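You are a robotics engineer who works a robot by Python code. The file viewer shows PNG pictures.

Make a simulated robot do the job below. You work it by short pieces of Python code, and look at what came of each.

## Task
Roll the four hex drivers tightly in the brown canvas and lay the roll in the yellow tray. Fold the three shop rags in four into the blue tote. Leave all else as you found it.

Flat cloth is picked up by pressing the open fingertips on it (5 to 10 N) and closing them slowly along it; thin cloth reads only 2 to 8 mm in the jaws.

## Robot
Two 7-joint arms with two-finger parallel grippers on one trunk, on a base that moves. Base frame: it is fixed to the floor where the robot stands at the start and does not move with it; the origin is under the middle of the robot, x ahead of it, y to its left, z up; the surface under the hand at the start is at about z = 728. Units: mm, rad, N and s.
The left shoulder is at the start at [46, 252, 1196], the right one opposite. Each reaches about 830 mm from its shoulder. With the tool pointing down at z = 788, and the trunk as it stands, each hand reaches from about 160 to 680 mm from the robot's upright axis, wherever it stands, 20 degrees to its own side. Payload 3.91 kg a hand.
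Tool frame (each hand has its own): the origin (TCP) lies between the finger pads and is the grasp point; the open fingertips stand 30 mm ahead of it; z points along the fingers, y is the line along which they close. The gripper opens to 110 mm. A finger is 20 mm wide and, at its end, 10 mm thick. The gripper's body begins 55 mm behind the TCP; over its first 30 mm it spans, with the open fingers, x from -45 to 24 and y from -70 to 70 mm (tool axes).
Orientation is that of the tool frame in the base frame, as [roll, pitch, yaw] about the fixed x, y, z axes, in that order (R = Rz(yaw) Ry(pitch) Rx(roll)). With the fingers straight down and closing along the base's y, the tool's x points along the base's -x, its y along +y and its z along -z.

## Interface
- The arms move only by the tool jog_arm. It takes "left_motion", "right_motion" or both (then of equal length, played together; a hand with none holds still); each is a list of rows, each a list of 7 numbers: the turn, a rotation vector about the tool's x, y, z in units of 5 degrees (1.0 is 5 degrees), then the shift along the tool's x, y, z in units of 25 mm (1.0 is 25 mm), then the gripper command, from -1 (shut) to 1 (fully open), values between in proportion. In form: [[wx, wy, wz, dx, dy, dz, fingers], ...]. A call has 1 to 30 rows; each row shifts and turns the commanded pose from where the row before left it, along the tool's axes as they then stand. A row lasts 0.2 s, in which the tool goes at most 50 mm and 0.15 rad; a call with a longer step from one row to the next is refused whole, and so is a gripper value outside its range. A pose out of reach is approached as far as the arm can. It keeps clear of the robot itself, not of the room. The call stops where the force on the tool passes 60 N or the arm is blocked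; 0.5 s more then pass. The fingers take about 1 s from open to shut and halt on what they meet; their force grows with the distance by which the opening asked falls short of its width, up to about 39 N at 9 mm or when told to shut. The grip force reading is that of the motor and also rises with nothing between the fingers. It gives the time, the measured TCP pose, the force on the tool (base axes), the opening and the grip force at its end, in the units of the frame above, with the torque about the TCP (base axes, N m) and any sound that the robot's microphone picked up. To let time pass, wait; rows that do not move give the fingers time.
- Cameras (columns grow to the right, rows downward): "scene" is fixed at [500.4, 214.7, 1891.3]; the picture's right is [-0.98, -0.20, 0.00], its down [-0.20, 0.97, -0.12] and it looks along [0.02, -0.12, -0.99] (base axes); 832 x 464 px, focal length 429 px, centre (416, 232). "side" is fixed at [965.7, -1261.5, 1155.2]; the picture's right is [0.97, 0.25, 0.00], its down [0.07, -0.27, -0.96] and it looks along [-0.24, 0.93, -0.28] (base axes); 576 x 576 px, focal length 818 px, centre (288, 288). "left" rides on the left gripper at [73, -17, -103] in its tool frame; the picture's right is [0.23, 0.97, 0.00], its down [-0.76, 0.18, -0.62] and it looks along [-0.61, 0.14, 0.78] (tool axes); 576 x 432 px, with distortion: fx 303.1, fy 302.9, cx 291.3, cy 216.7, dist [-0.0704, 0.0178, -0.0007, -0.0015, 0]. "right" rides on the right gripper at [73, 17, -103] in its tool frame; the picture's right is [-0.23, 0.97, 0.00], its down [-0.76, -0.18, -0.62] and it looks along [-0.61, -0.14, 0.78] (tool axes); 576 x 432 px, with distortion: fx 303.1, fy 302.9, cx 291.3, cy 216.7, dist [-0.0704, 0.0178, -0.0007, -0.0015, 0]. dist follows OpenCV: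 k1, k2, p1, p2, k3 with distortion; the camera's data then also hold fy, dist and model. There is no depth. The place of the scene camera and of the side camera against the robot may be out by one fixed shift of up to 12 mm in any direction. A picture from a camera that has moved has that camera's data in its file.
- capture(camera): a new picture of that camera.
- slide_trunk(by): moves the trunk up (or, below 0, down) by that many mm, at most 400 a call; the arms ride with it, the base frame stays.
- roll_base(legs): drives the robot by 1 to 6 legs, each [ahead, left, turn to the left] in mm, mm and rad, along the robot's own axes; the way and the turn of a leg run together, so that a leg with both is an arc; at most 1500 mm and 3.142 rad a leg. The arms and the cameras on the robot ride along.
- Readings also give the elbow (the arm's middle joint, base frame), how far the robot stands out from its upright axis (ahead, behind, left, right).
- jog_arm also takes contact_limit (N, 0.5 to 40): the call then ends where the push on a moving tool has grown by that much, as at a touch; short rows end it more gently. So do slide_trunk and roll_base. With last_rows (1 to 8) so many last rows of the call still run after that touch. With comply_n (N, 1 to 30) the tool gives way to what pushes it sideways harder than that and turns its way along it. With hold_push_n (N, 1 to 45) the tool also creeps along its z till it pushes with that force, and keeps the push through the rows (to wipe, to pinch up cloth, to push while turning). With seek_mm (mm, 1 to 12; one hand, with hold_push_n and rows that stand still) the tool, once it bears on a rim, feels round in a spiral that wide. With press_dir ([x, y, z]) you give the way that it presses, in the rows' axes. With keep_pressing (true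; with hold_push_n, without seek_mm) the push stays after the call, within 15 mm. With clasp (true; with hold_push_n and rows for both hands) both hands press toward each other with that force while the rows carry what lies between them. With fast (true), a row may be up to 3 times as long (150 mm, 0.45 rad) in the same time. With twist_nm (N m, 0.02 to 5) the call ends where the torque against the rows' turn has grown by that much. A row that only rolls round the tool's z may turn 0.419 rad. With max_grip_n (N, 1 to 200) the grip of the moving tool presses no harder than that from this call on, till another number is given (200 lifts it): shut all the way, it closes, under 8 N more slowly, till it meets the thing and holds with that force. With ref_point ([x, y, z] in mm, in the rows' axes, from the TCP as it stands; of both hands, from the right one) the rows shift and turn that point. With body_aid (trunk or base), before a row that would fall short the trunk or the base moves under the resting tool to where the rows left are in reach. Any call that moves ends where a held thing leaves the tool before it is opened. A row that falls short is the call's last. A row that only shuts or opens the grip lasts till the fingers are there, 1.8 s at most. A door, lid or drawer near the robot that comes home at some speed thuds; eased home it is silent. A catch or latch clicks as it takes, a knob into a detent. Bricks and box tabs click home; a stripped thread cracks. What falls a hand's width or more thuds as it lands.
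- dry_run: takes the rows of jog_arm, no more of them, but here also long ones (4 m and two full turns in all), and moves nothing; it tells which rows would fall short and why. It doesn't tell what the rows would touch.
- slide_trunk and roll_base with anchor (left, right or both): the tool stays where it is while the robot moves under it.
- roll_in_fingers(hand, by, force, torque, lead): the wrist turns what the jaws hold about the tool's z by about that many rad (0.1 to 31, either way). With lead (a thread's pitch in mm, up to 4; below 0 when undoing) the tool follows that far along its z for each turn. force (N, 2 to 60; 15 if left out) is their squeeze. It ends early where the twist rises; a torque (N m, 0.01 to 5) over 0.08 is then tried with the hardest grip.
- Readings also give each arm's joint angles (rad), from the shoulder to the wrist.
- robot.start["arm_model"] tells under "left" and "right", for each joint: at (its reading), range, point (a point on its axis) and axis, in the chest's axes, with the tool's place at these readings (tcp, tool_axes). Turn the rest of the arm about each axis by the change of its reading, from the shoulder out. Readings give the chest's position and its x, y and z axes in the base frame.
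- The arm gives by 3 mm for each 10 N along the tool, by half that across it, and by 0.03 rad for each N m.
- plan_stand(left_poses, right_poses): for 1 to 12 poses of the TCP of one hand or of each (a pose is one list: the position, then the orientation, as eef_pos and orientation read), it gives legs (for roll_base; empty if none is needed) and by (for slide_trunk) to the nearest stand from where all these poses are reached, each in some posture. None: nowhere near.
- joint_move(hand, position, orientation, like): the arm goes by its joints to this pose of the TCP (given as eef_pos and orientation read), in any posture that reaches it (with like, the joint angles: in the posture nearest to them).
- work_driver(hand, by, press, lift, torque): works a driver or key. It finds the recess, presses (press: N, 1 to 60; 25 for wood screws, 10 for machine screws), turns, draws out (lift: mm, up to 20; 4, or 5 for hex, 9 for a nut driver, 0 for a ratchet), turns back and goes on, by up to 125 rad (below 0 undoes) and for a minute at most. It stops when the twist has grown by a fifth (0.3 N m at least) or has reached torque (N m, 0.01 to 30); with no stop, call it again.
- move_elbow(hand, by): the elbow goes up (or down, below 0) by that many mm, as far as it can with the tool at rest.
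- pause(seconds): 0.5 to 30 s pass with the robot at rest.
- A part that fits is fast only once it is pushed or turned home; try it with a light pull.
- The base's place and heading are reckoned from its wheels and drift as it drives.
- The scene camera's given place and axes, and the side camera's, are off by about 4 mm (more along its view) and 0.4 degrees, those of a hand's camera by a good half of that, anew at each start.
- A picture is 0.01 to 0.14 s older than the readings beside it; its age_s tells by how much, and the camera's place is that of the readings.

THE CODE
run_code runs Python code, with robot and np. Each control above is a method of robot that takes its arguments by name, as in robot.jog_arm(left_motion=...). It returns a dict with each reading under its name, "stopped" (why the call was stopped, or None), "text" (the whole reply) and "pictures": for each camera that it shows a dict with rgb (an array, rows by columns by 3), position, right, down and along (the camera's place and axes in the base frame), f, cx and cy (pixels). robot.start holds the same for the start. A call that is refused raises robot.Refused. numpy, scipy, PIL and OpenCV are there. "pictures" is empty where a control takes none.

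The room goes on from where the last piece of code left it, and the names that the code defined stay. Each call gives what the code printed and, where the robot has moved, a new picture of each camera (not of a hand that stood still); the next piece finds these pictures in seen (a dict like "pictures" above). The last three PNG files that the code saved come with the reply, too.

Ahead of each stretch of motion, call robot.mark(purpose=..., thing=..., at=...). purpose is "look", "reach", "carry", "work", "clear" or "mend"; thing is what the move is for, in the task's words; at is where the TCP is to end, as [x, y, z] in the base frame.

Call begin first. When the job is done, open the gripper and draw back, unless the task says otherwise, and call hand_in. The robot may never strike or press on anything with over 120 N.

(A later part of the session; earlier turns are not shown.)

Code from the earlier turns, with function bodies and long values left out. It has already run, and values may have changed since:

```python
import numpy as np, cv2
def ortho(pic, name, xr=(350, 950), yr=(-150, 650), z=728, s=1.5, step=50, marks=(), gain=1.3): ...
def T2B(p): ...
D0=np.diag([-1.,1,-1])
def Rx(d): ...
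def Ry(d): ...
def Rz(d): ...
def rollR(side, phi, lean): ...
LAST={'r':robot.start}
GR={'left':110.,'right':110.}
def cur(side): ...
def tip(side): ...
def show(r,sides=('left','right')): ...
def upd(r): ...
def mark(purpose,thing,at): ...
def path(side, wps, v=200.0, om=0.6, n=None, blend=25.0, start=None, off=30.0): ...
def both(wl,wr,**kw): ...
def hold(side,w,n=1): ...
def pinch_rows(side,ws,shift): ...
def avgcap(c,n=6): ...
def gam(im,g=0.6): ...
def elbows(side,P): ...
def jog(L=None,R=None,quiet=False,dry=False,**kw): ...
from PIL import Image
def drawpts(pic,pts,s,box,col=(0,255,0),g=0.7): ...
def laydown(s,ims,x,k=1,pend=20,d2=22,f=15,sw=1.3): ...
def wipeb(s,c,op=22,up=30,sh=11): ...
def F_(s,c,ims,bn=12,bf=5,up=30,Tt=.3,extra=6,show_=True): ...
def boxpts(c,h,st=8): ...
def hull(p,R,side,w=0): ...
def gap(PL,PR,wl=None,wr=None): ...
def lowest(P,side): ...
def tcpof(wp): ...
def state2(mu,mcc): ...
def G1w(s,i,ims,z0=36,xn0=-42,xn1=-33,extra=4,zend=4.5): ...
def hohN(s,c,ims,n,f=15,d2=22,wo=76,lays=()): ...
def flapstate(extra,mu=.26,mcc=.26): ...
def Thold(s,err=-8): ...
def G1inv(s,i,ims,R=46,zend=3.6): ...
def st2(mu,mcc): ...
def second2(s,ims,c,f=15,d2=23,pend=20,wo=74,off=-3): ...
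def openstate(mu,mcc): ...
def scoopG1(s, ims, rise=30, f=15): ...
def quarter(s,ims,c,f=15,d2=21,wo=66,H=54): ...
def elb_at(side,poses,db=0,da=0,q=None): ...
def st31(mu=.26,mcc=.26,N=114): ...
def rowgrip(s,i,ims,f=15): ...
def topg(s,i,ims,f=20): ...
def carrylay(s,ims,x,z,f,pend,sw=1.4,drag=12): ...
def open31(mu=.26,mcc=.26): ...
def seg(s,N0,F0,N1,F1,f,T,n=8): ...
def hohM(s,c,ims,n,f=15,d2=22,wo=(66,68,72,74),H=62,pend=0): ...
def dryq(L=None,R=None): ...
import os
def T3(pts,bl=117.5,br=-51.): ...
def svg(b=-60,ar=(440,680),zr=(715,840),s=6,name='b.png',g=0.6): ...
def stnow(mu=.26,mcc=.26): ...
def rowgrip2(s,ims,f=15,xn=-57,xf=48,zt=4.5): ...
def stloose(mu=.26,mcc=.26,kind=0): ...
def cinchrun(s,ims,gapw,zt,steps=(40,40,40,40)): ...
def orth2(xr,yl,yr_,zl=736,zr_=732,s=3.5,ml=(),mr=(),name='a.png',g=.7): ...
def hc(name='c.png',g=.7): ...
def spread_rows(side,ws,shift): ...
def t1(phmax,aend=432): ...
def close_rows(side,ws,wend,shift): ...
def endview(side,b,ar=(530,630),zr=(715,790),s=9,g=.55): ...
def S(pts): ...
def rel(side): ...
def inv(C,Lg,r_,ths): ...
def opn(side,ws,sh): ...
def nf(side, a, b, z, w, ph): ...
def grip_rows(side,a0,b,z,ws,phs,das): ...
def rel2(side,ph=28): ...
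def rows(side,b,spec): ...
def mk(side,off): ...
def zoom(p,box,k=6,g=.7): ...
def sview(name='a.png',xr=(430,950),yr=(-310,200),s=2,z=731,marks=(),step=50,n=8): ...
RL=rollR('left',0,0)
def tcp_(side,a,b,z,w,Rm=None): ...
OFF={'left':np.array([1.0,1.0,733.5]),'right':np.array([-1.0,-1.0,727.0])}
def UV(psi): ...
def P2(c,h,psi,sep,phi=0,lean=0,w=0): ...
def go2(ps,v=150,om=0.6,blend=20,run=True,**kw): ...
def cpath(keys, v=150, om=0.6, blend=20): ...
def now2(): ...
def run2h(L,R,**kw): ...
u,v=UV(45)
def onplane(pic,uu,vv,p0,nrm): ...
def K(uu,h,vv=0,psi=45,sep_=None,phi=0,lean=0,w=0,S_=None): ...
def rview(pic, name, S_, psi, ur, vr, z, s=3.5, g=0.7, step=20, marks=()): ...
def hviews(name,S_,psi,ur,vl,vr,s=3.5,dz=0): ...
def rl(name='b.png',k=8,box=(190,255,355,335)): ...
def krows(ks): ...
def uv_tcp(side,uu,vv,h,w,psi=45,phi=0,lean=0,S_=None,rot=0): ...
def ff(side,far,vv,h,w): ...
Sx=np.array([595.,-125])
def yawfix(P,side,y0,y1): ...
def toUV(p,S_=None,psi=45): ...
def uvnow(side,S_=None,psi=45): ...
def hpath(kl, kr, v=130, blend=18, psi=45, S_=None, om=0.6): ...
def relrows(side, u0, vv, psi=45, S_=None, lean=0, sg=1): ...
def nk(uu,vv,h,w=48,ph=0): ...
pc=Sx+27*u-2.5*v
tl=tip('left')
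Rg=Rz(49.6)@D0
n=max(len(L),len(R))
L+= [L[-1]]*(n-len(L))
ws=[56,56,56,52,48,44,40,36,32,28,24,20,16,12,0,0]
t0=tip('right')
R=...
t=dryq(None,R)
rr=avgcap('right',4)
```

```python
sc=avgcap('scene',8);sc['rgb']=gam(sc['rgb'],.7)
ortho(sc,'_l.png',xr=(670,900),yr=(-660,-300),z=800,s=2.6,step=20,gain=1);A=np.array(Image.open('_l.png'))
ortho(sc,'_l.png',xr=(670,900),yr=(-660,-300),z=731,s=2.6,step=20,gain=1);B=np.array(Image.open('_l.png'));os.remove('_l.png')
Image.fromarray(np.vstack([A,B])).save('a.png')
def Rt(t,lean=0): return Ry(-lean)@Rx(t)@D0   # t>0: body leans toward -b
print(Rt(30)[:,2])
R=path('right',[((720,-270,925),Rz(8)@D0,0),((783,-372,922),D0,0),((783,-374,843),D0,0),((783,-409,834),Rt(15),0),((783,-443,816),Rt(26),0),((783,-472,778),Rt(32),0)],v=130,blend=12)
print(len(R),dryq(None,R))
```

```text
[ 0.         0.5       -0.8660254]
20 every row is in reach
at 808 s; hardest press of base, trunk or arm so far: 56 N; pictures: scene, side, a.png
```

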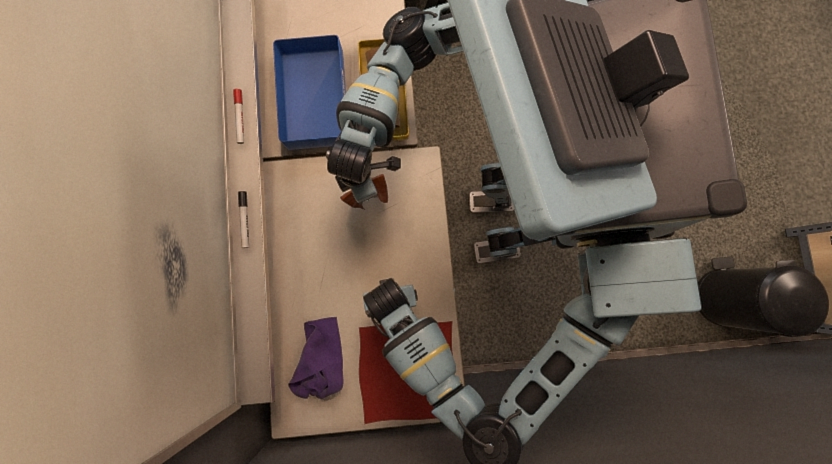

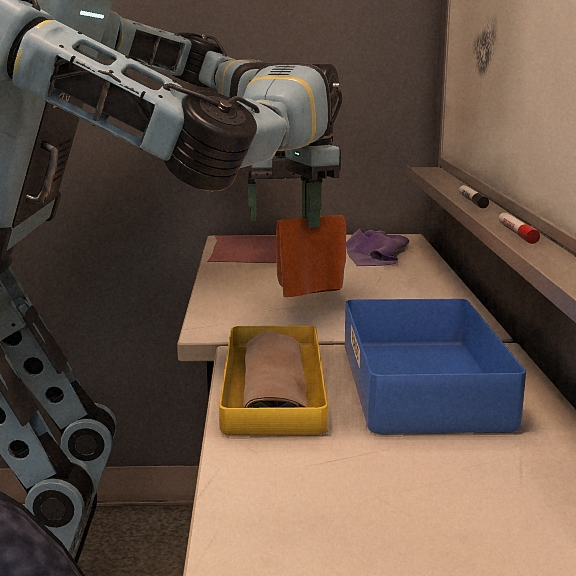

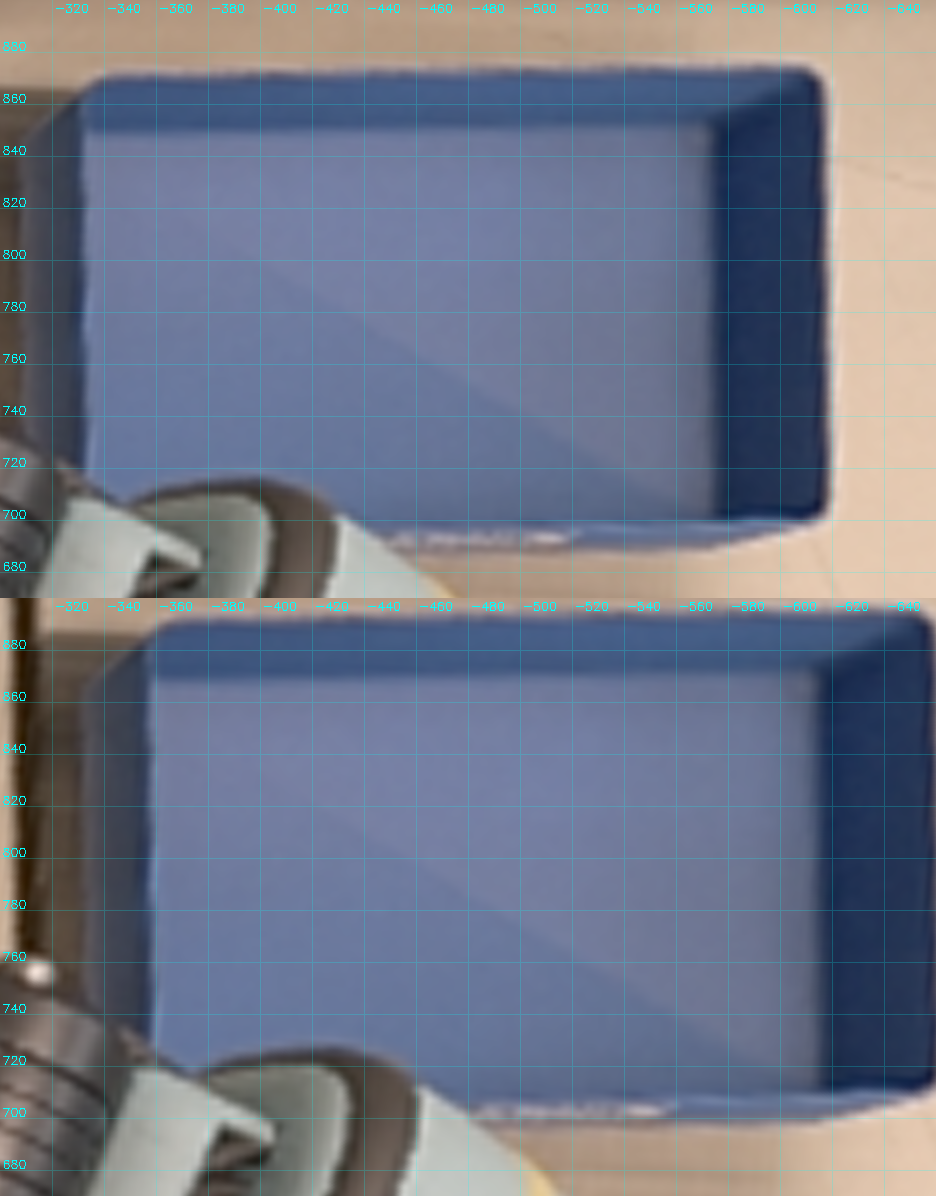

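```python
mark('carry','orange shop rag',(780,-484,803))
R=path('right',[((715,-265,926),Rz(8)@D0,0),((780,-366,926),D0,0),((780,-366,845),D0,0),((780,-402,835),Rt(15),0),((780,-436,817),Rt(26),0),((780,-466,778),Rt(33),0)],v=120,blend=10)
t=dryq(None,R);print(len(R),t[:100])
if t.startswith('every'): r=jog(None,R)
rr=avgcap('right',4);rr['rgb']=gam(rr['rgb'],.7)
ortho(rr,'a.png',xr=(680,890),yr=(-560,-320),z=735,s=4,step=20,gain=1)
```

```text
21 every row is in reach
t 813.1 stopped: None
  right tip [ 780.  -465.6  777.1] z [-0.    0.54 -0.84] w 3.9 gf 39.1 F [0.  0.4 0.5] elb [ 494. -523. 1056.] q [ 1.39  0.43 -0.79  0.4   1.48 -1.44 -0.25]
at 813 s; hardest press of base, trunk or arm so far: 56 N; pictures: scene, right, side, a.png
```

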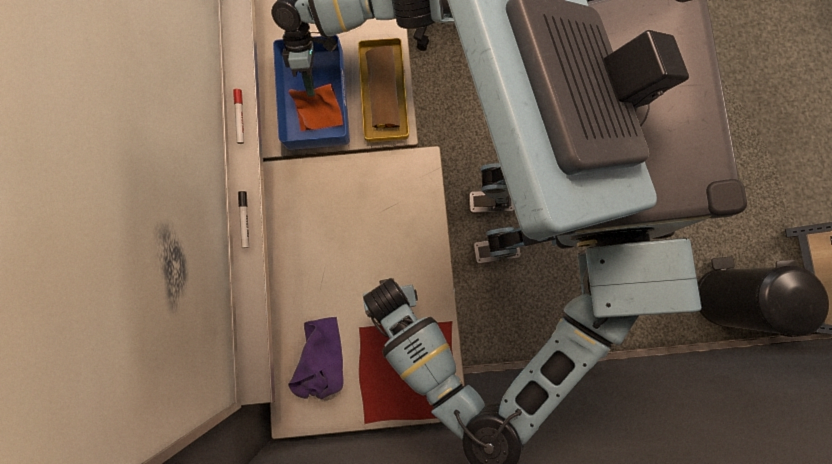

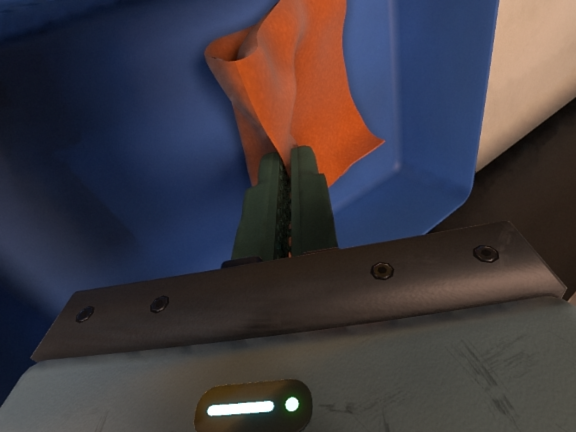

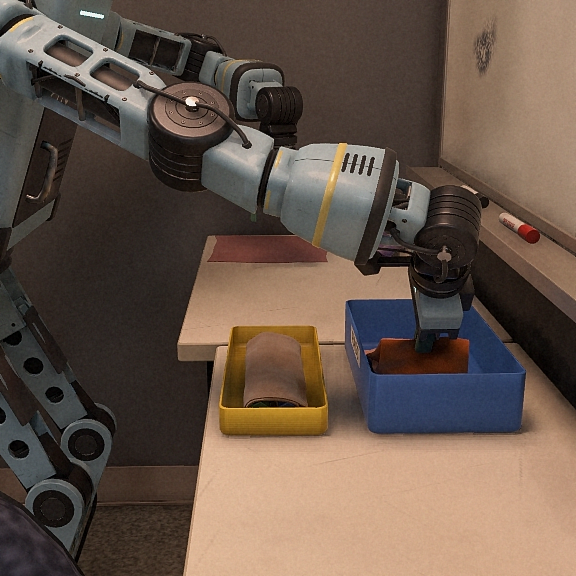

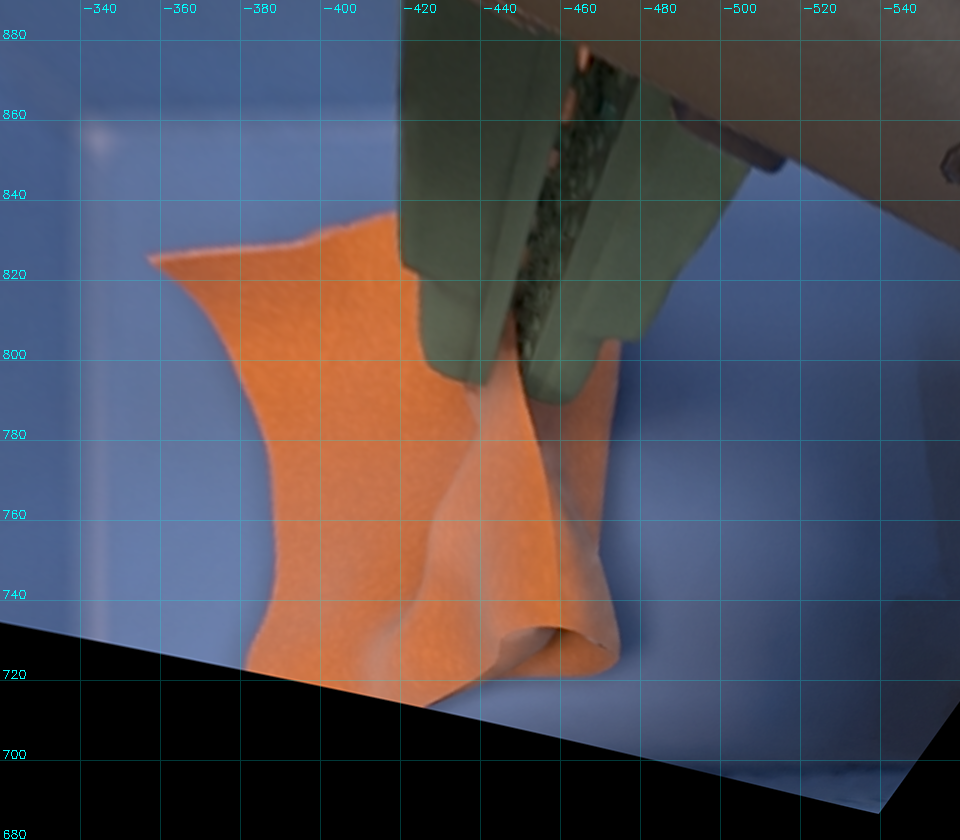

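```python
mark('carry','orange shop rag',(778,-505,773))
R=path('right',[((779,-483,760),Rt(27),0),((778,-495,744),Rt(21),0)],v=50,blend=6)
t=dryq(None,R);print(len(R),t[:200])
if t.startswith('every'): r=jog(None,R)
rr=avgcap('right',4);rr['rgb']=gam(rr['rgb'],.7)
ortho(rr,'a.png',xr=(680,890),yr=(-560,-320),z=735,s=4,step=20,gain=1)
sc=avgcap('scene',8);sc['rgb']=gam(sc['rgb'],.7)
ortho(sc,'b.png',xr=(680,890),yr=(-560,-320),z=737,s=4,step=20,gain=1)
```

```text
6 every row is in reach
t 815.0 stopped: None
  right tip [ 777.5 -495.   744.7] z [-0.    0.36 -0.93] w 3.9 gf 39.3 F [0.  0.5 0.7] elb [ 493. -521. 1052.] q [ 1.38  0.42 -0.87  0.41  1.35 -1.35 -0.2 ]
at 815 s; hardest press of base, trunk or arm so far: 56 N; pictures: scene, right, side, a.png, b.png
```

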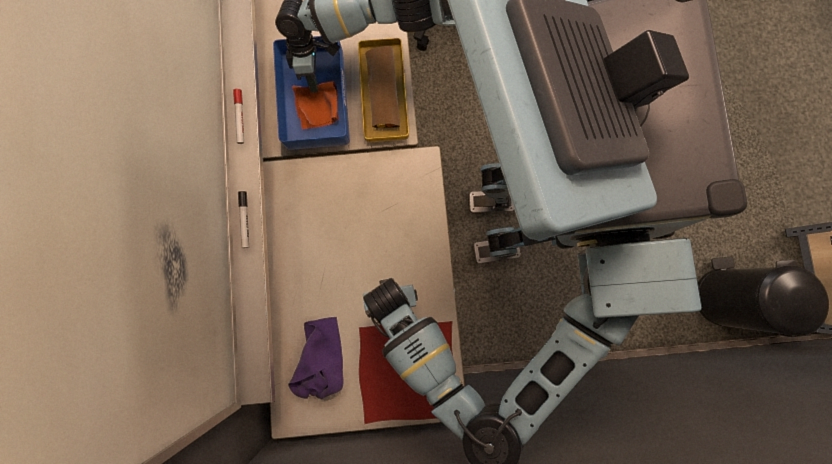

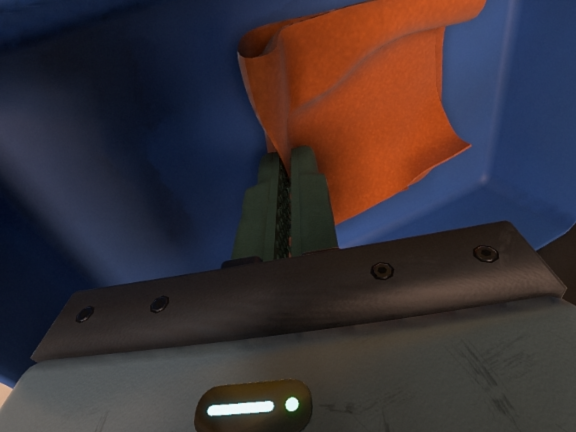

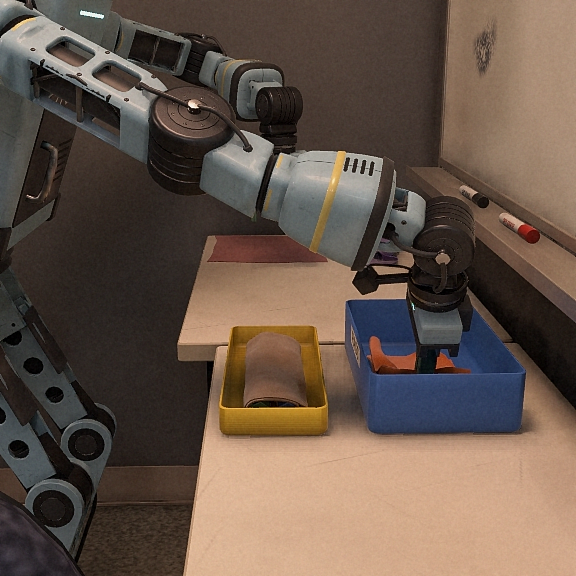

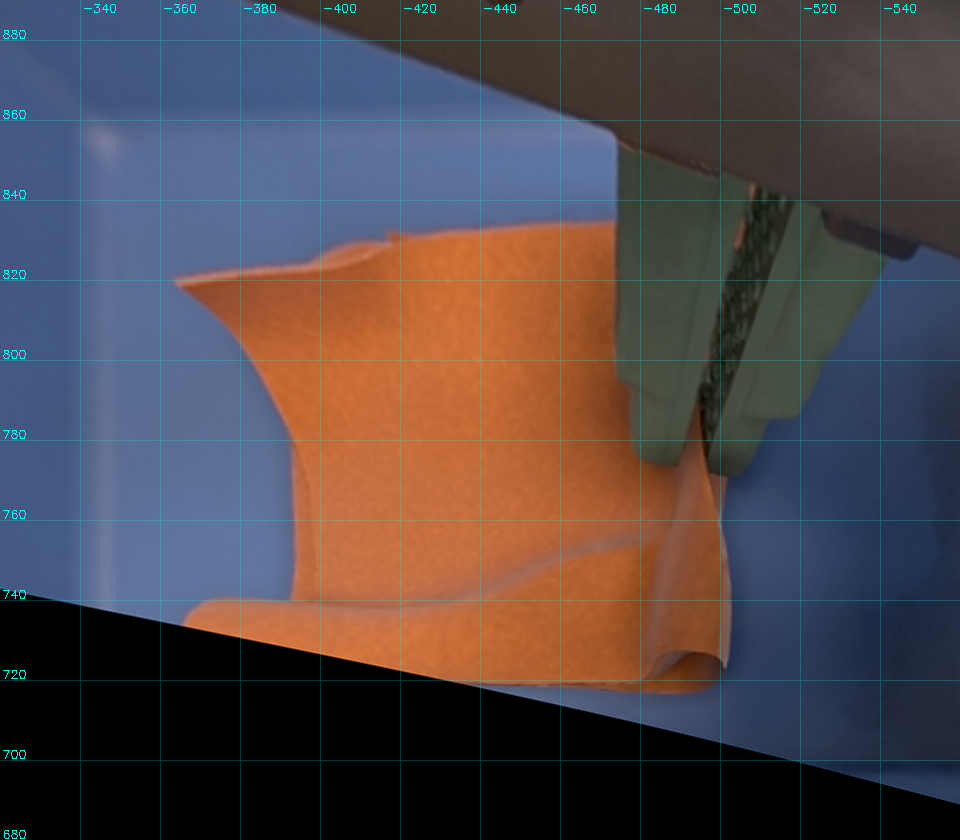

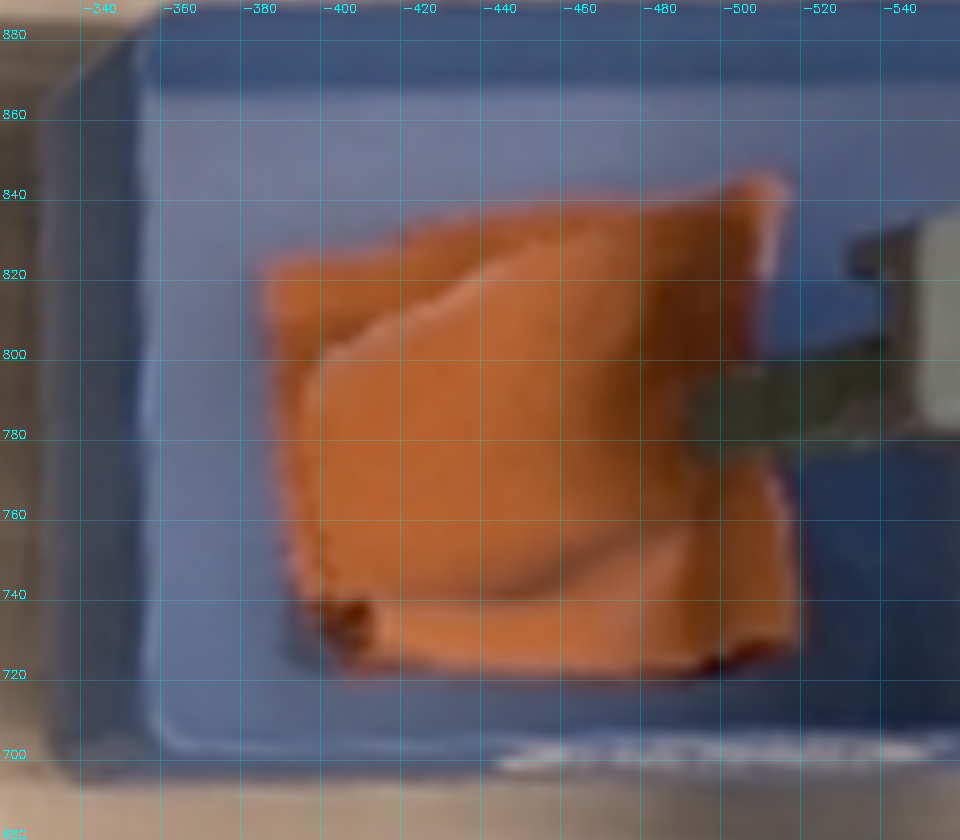

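```python
mark('clear','orange shop rag',(772,-490,850))
R=[(np.array(p)-30*Rm[:,2],Rm,w) for p,Rm,w in [((778,-497,747),Rt(19),14),((778,-502,752),Rt(16),28),((777,-507,763),Rt(12),36),((776,-508,782),Rt(7),36),((774,-502,804),Rt(3),36),((772,-490,820),Rt(0),36)]]
t=dryq(None,R);print(len(R),t[:200])
if t.startswith('every'): r=jog(None,R)
rr=avgcap('right',4);rr['rgb']=gam(rr['rgb'],.7)
ortho(rr,'a.png',xr=(680,890),yr=(-560,-320),z=738,s=4,step=20,gain=1)
sc=avgcap('scene',8);sc['rgb']=gam(sc['rgb'],.7)
ortho(sc,'b.png',xr=(680,890),yr=(-560,-320),z=738,s=4,step=20,gain=1)
rl('c.png',k=7,box=(340,290,530,390))
```

```text
6 every row is in reach
t 816.6 stopped: None
  right tip [ 771.4 -490.7  819.5] z [ 0.  0. -1.] w 35.9 gf 0.2 F [-0.2  0.2  0.5] elb [ 474. -571. 1068.] q [ 1.41  0.6  -1.07  1.04  1.12 -1.52  0.36]
at 817 s; hardest press of base, trunk or arm so far: 56 N; pictures: scene, right, side, a.png, b.png, c.png
```

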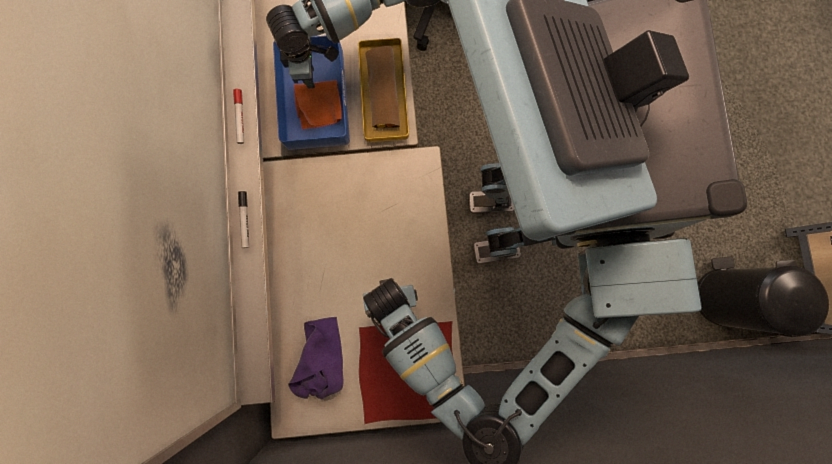

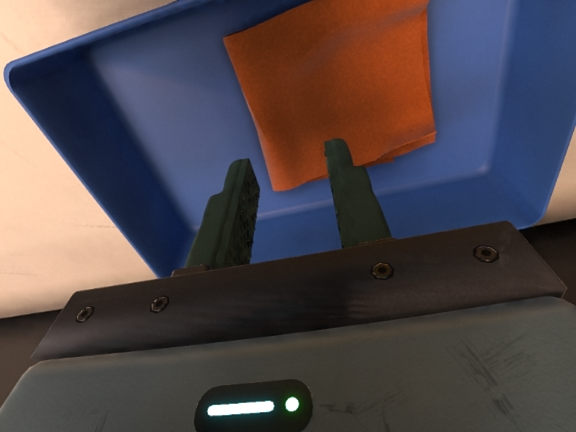

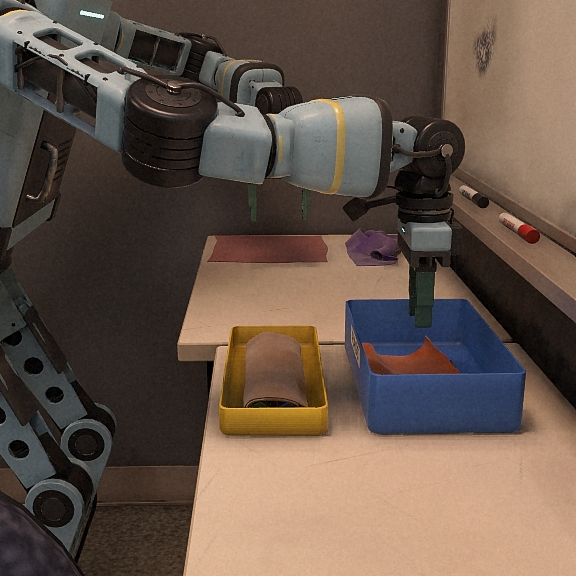

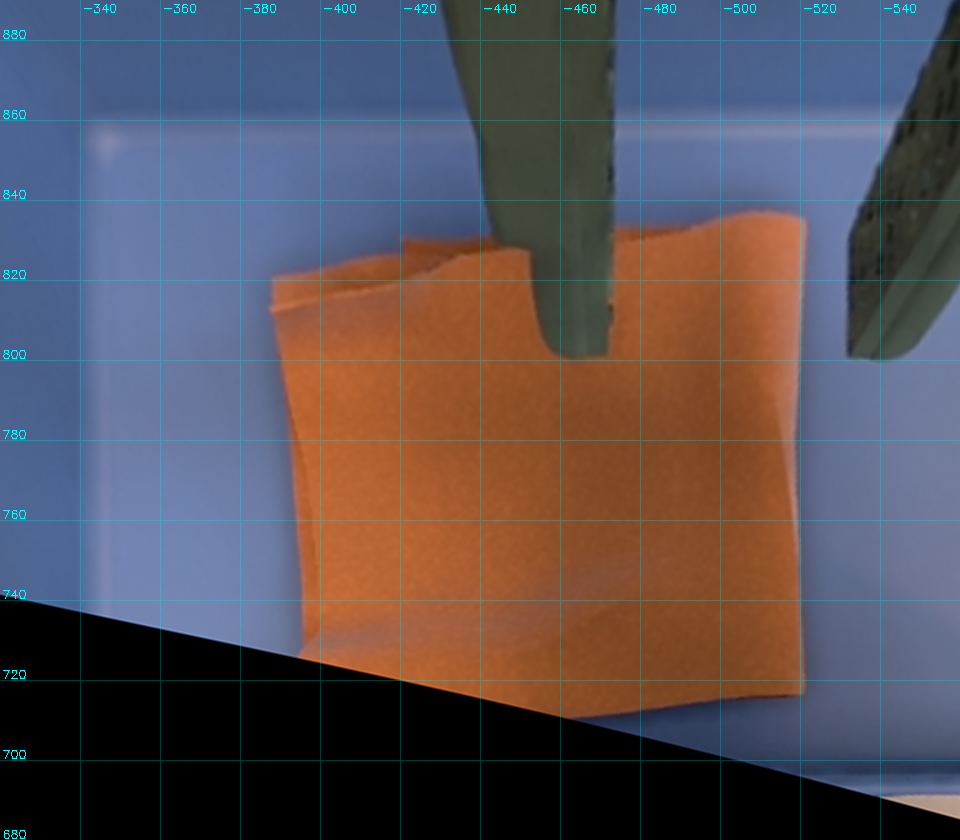

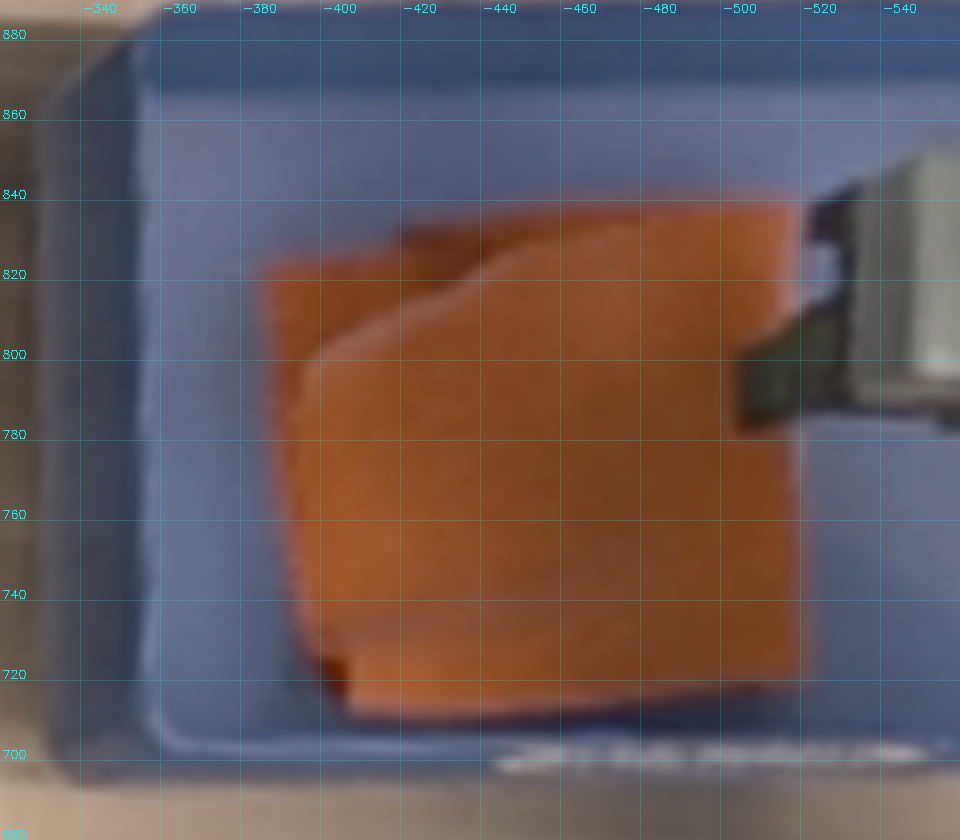

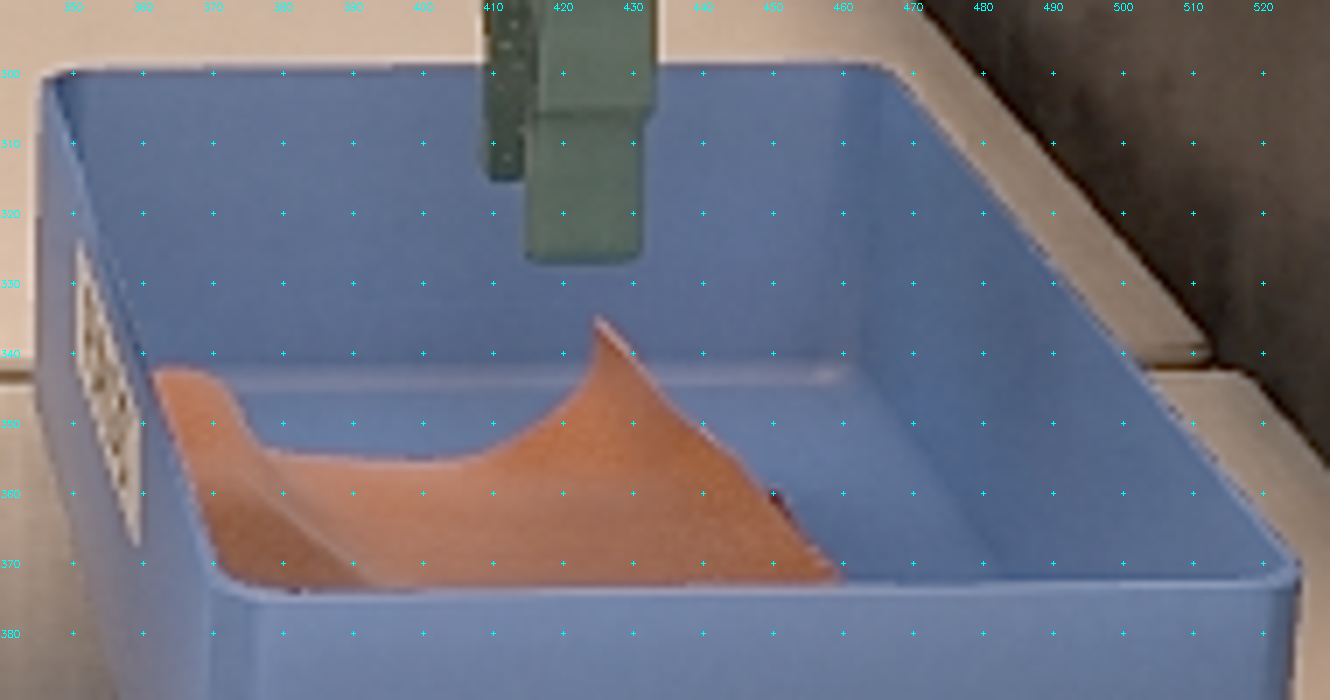

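```python
robot.mark(purpose='mend',thing='orange shop rag',at=[float(x) for x in T2B((775,-511,768))])
R=path('right',[((774,-509,790),D0,31),((775,-511,762),D0,31),((775,-511,738.5),D0,31)],v=70,blend=8)
t=dryq(None,R);print(len(R),t[:200])
if t.startswith('every'): r=jog(None,R,quiet=True)
R=pinch_rows('right',[26,20,14,0,0],(0,0,0))
r=jog(None,R)
rr=avgcap('right',4);rr['rgb']=gam(rr['rgb'],.7)
ortho(rr,'a.png',xr=(680,890),yr=(-580,-340),z=736,s=4,step=20,gain=1)
```

```text
8 every row is in reach
t 824.6 stopped: None
  right tip [ 775.6 -510.3  738.8] z [ 0.  0. -1.] w 6.0 gf 7.8 F [ 0.1 -0.5  2.6] elb [ 479. -538. 1043.] q [ 1.35  0.49 -1.07  0.74  1.08 -1.34  0.18]
at 825 s; hardest press of base, trunk or arm so far: 56 N; pictures: scene, right, side, a.png
```

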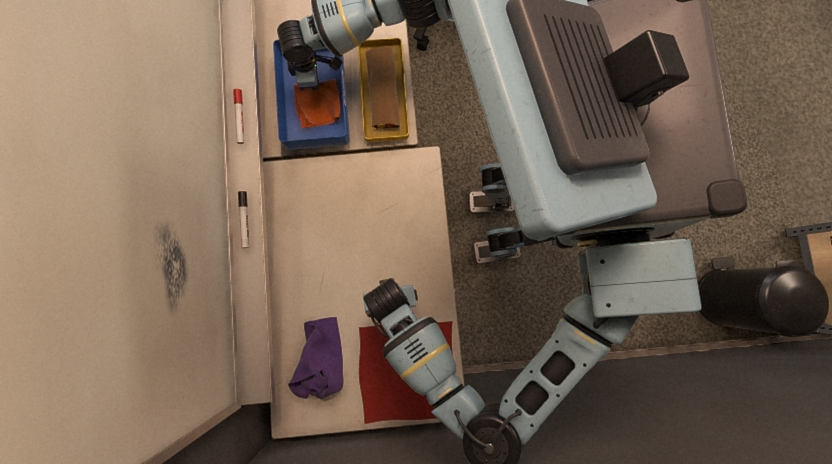

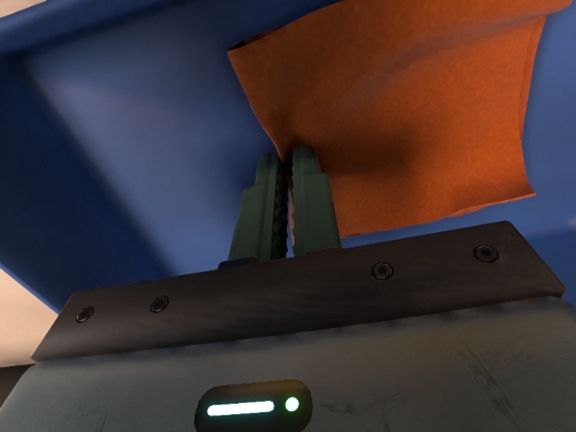

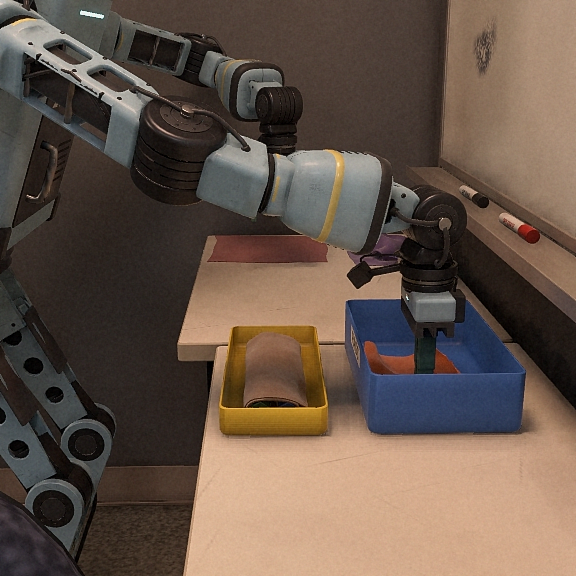

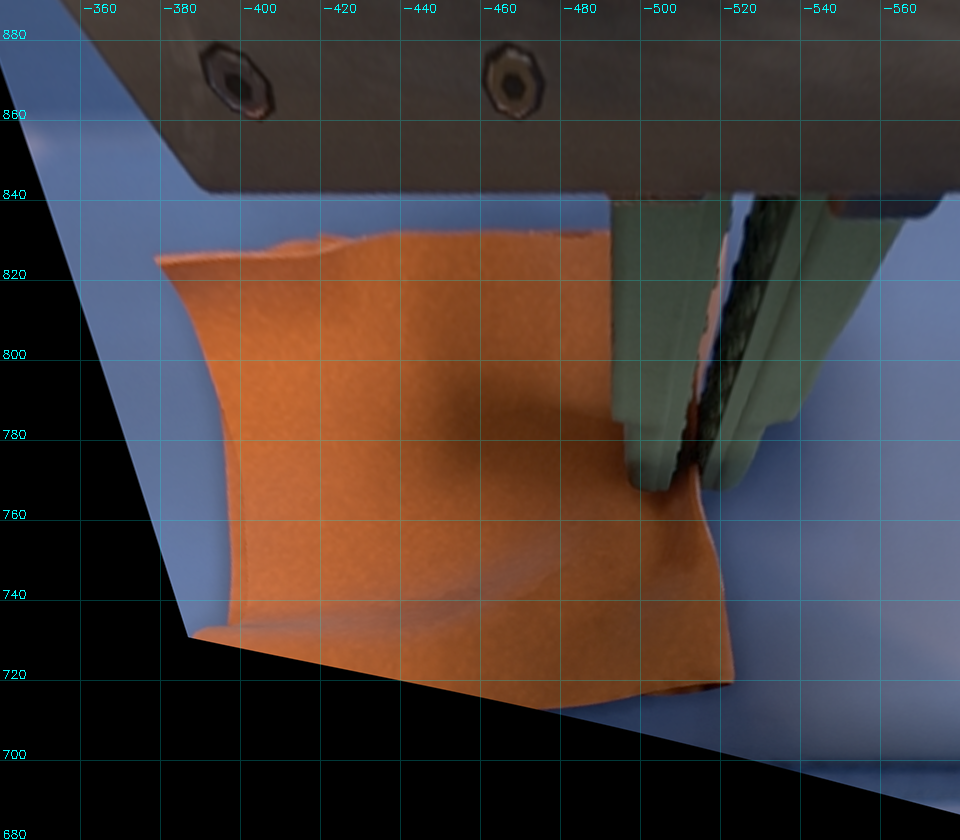

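```python
import inspect
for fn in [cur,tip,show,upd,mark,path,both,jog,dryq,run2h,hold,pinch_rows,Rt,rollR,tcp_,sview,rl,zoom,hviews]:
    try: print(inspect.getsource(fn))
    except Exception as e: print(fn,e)
print(GR,OFF,RL)
show()
```

```text
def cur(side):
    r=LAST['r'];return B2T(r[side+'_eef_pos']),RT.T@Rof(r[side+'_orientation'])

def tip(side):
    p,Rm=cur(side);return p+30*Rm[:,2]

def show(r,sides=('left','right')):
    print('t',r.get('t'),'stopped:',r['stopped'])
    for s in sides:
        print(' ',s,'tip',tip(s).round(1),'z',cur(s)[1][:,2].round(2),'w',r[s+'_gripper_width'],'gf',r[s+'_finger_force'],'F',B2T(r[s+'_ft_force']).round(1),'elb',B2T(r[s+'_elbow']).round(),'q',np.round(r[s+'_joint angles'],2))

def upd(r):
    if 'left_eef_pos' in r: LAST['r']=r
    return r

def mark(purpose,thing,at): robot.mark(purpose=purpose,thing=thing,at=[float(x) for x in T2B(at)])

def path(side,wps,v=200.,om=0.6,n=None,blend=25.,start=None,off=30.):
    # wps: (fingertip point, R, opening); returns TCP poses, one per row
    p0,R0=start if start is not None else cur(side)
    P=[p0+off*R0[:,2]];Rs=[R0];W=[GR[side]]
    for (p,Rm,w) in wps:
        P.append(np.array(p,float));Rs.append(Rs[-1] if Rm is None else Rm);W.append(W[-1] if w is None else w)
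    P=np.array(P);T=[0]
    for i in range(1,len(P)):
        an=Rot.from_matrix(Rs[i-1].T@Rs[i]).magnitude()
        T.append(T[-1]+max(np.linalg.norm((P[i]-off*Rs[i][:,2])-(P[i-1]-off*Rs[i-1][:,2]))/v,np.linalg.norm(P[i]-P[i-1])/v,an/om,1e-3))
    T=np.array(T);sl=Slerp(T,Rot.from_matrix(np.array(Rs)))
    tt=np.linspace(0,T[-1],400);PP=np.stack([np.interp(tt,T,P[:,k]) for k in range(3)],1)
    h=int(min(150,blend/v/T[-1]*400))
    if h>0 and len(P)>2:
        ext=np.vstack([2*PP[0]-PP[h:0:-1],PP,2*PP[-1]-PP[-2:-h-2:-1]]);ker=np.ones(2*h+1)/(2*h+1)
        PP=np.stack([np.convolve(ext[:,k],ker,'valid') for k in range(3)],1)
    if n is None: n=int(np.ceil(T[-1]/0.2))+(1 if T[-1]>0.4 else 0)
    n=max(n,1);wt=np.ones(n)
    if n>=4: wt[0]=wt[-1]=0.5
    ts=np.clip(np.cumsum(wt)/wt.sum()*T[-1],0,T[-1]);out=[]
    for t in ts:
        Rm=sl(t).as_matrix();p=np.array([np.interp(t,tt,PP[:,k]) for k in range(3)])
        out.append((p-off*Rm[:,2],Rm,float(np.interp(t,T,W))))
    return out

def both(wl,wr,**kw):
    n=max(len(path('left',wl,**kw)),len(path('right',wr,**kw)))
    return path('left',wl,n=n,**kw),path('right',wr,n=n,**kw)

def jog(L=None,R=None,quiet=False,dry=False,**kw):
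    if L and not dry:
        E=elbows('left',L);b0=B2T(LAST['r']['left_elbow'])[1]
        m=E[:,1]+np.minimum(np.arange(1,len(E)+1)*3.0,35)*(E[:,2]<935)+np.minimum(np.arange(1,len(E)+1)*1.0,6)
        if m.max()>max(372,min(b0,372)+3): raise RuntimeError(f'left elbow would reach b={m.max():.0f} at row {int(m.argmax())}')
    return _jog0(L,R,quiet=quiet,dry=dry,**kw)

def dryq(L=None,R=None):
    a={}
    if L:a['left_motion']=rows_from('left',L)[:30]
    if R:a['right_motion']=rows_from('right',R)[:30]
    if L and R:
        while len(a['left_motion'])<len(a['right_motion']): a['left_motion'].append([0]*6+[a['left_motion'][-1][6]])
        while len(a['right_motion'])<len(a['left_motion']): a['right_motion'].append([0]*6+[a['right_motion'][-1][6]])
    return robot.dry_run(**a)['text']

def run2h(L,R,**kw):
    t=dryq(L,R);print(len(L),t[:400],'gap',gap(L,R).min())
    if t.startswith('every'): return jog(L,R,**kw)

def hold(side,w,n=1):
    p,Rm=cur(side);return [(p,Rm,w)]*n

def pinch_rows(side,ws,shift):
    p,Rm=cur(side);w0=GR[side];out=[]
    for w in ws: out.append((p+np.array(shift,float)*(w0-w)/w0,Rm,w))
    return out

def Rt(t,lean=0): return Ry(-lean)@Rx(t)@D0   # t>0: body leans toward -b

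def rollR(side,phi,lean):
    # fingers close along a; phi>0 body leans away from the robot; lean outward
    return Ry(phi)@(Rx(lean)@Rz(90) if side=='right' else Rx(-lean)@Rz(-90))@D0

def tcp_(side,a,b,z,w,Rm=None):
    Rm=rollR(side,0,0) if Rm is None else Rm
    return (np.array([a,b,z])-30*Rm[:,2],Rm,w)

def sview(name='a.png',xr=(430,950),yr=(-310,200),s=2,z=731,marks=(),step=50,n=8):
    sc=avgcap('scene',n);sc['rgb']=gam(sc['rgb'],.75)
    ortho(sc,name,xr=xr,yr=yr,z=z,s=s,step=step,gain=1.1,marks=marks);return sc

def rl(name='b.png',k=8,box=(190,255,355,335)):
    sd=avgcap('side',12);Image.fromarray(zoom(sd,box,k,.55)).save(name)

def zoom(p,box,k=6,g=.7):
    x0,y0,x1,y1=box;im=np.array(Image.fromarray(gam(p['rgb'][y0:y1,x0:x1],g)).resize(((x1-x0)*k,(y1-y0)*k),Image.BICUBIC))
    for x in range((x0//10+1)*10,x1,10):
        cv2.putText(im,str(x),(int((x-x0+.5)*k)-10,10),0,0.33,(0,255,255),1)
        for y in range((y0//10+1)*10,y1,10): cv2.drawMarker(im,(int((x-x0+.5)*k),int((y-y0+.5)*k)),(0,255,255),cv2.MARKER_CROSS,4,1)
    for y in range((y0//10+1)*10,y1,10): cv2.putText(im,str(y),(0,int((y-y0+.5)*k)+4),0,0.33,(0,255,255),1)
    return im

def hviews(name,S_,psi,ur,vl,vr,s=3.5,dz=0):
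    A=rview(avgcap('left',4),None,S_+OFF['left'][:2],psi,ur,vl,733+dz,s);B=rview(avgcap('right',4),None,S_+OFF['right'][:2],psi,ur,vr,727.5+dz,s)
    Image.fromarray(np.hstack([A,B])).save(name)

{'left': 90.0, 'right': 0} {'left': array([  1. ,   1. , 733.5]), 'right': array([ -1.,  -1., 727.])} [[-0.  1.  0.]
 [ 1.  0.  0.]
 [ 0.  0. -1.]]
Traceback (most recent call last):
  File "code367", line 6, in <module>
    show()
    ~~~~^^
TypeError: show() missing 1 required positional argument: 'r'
at 825 s; hardest press of base, trunk or arm so far: 56 N; pictures: none, as the robot has not moved
```

```python
show(LAST['r'])
sc=sview('a.png',xr=(430,950),yr=(-650,440),s=1.2)
Image.fromarray(gam(avgcap('right',4)['rgb'],.8)).save('b.png')
sd=avgcap('side',8);Image.fromarray(zoom(sd,(150,230,420,430),4,.6)).save('c.png')
```

```text
t 824.6 stopped: None
  left tip [600.7  99.3 835.6] z [-0.  0. -1.] w 90.0 gf 0.0 F [ 0.2  0.9 -0.1] elb [ 430.  345. 1130.] q [ 1.63  0.92 -1.65  1.94  1.29 -1.36 -0.43]
  right tip [ 775.6 -510.3  738.8] z [ 0.  0. -1.] w 6.0 gf 7.8 F [ 0.1 -0.5  2.6] elb [ 479. -538. 1043.] q [ 1.35  0.49 -1.07  0.74  1.08 -1.34  0.18]
at 825 s; hardest press of base, trunk or arm so far: 56 N; pictures: a.png, b.png, c.png
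```

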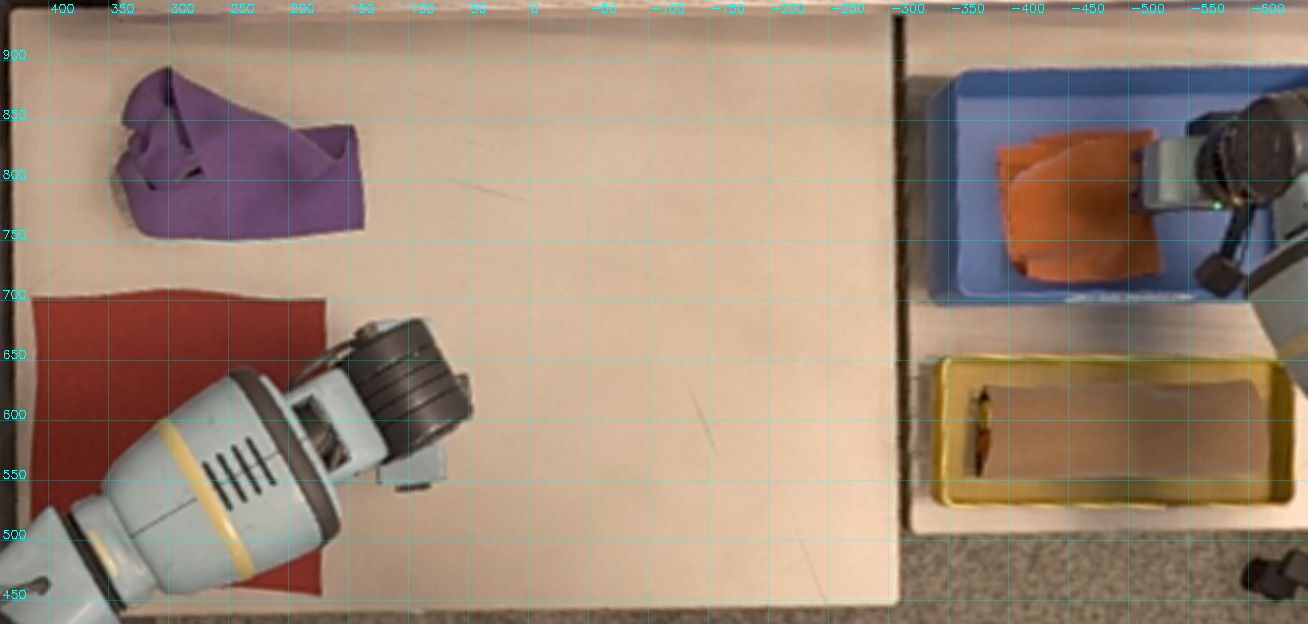

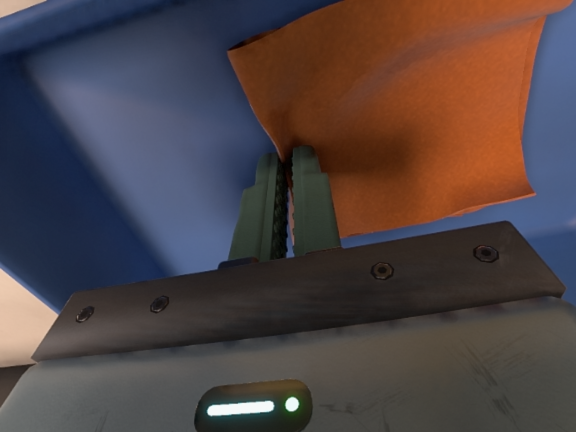

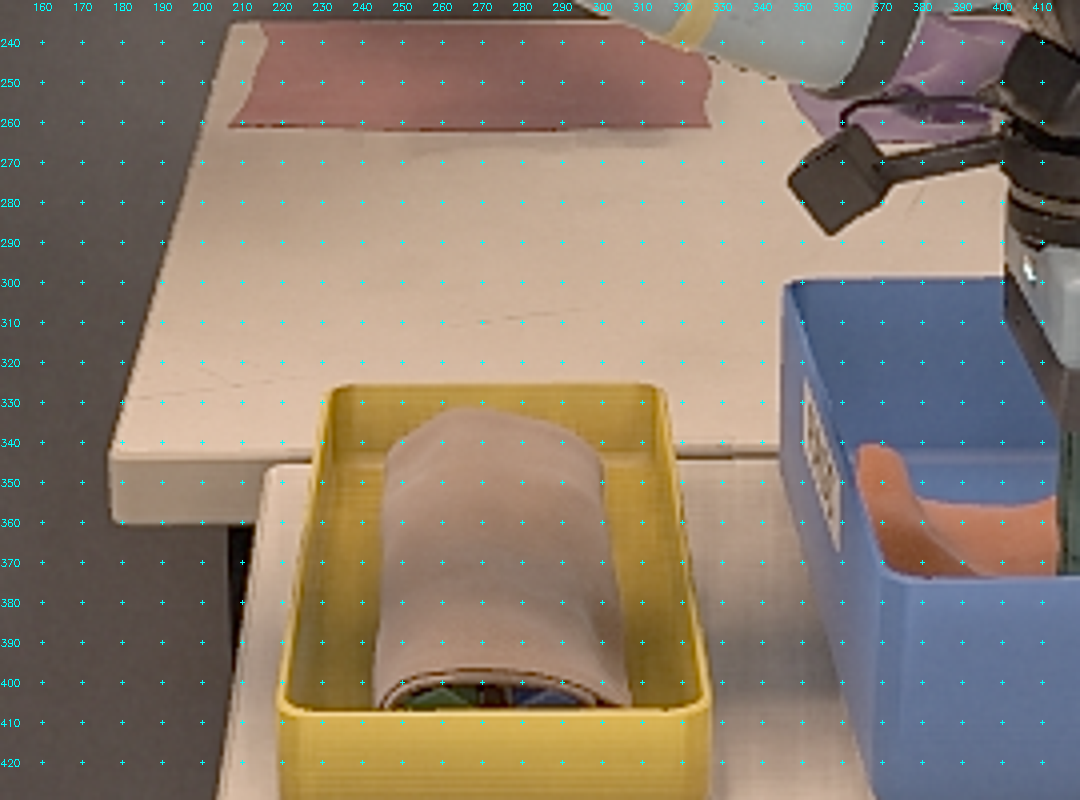

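```python
mark('carry','orange shop rag',(777,-580,775))
p0=tip('right')
R_=hold('right',0,2)+path('right',[((776,-520,760),D0,0),((777,-565,762),D0,0),((777,-581,748),D0,0)],v=90,blend=12)
t=dryq(None,R_);print(t[:200])
if t.startswith('every'):
    r=jog(None,R_,max_grip_n=200)
sc=sview('a.png',xr=(680,900),yr=(-650,-310),s=3)
Image.fromarray(gam(avgcap('right',4)['rgb'],.8)).save('b.png')
sd=avgcap('side',8);Image.fromarray(zoom(sd,(320,270,540,430),4,.6)).save('c.png')
```

```text
every row is in reach
t 826.6 stopped: None
  right tip [ 777.1 -579.5  749.5] z [ 0. -0. -1.] w 2.3 gf 38.6 F [-0.5  1.7  4.2] elb [ 484. -545. 1058.] q [ 1.39  0.51 -1.02  0.56  1.11 -1.32 -0.03]
at 827 s; hardest press of base, trunk or arm so far: 56 N; pictures: scene, right, side, a.png, b.png, c.png
```

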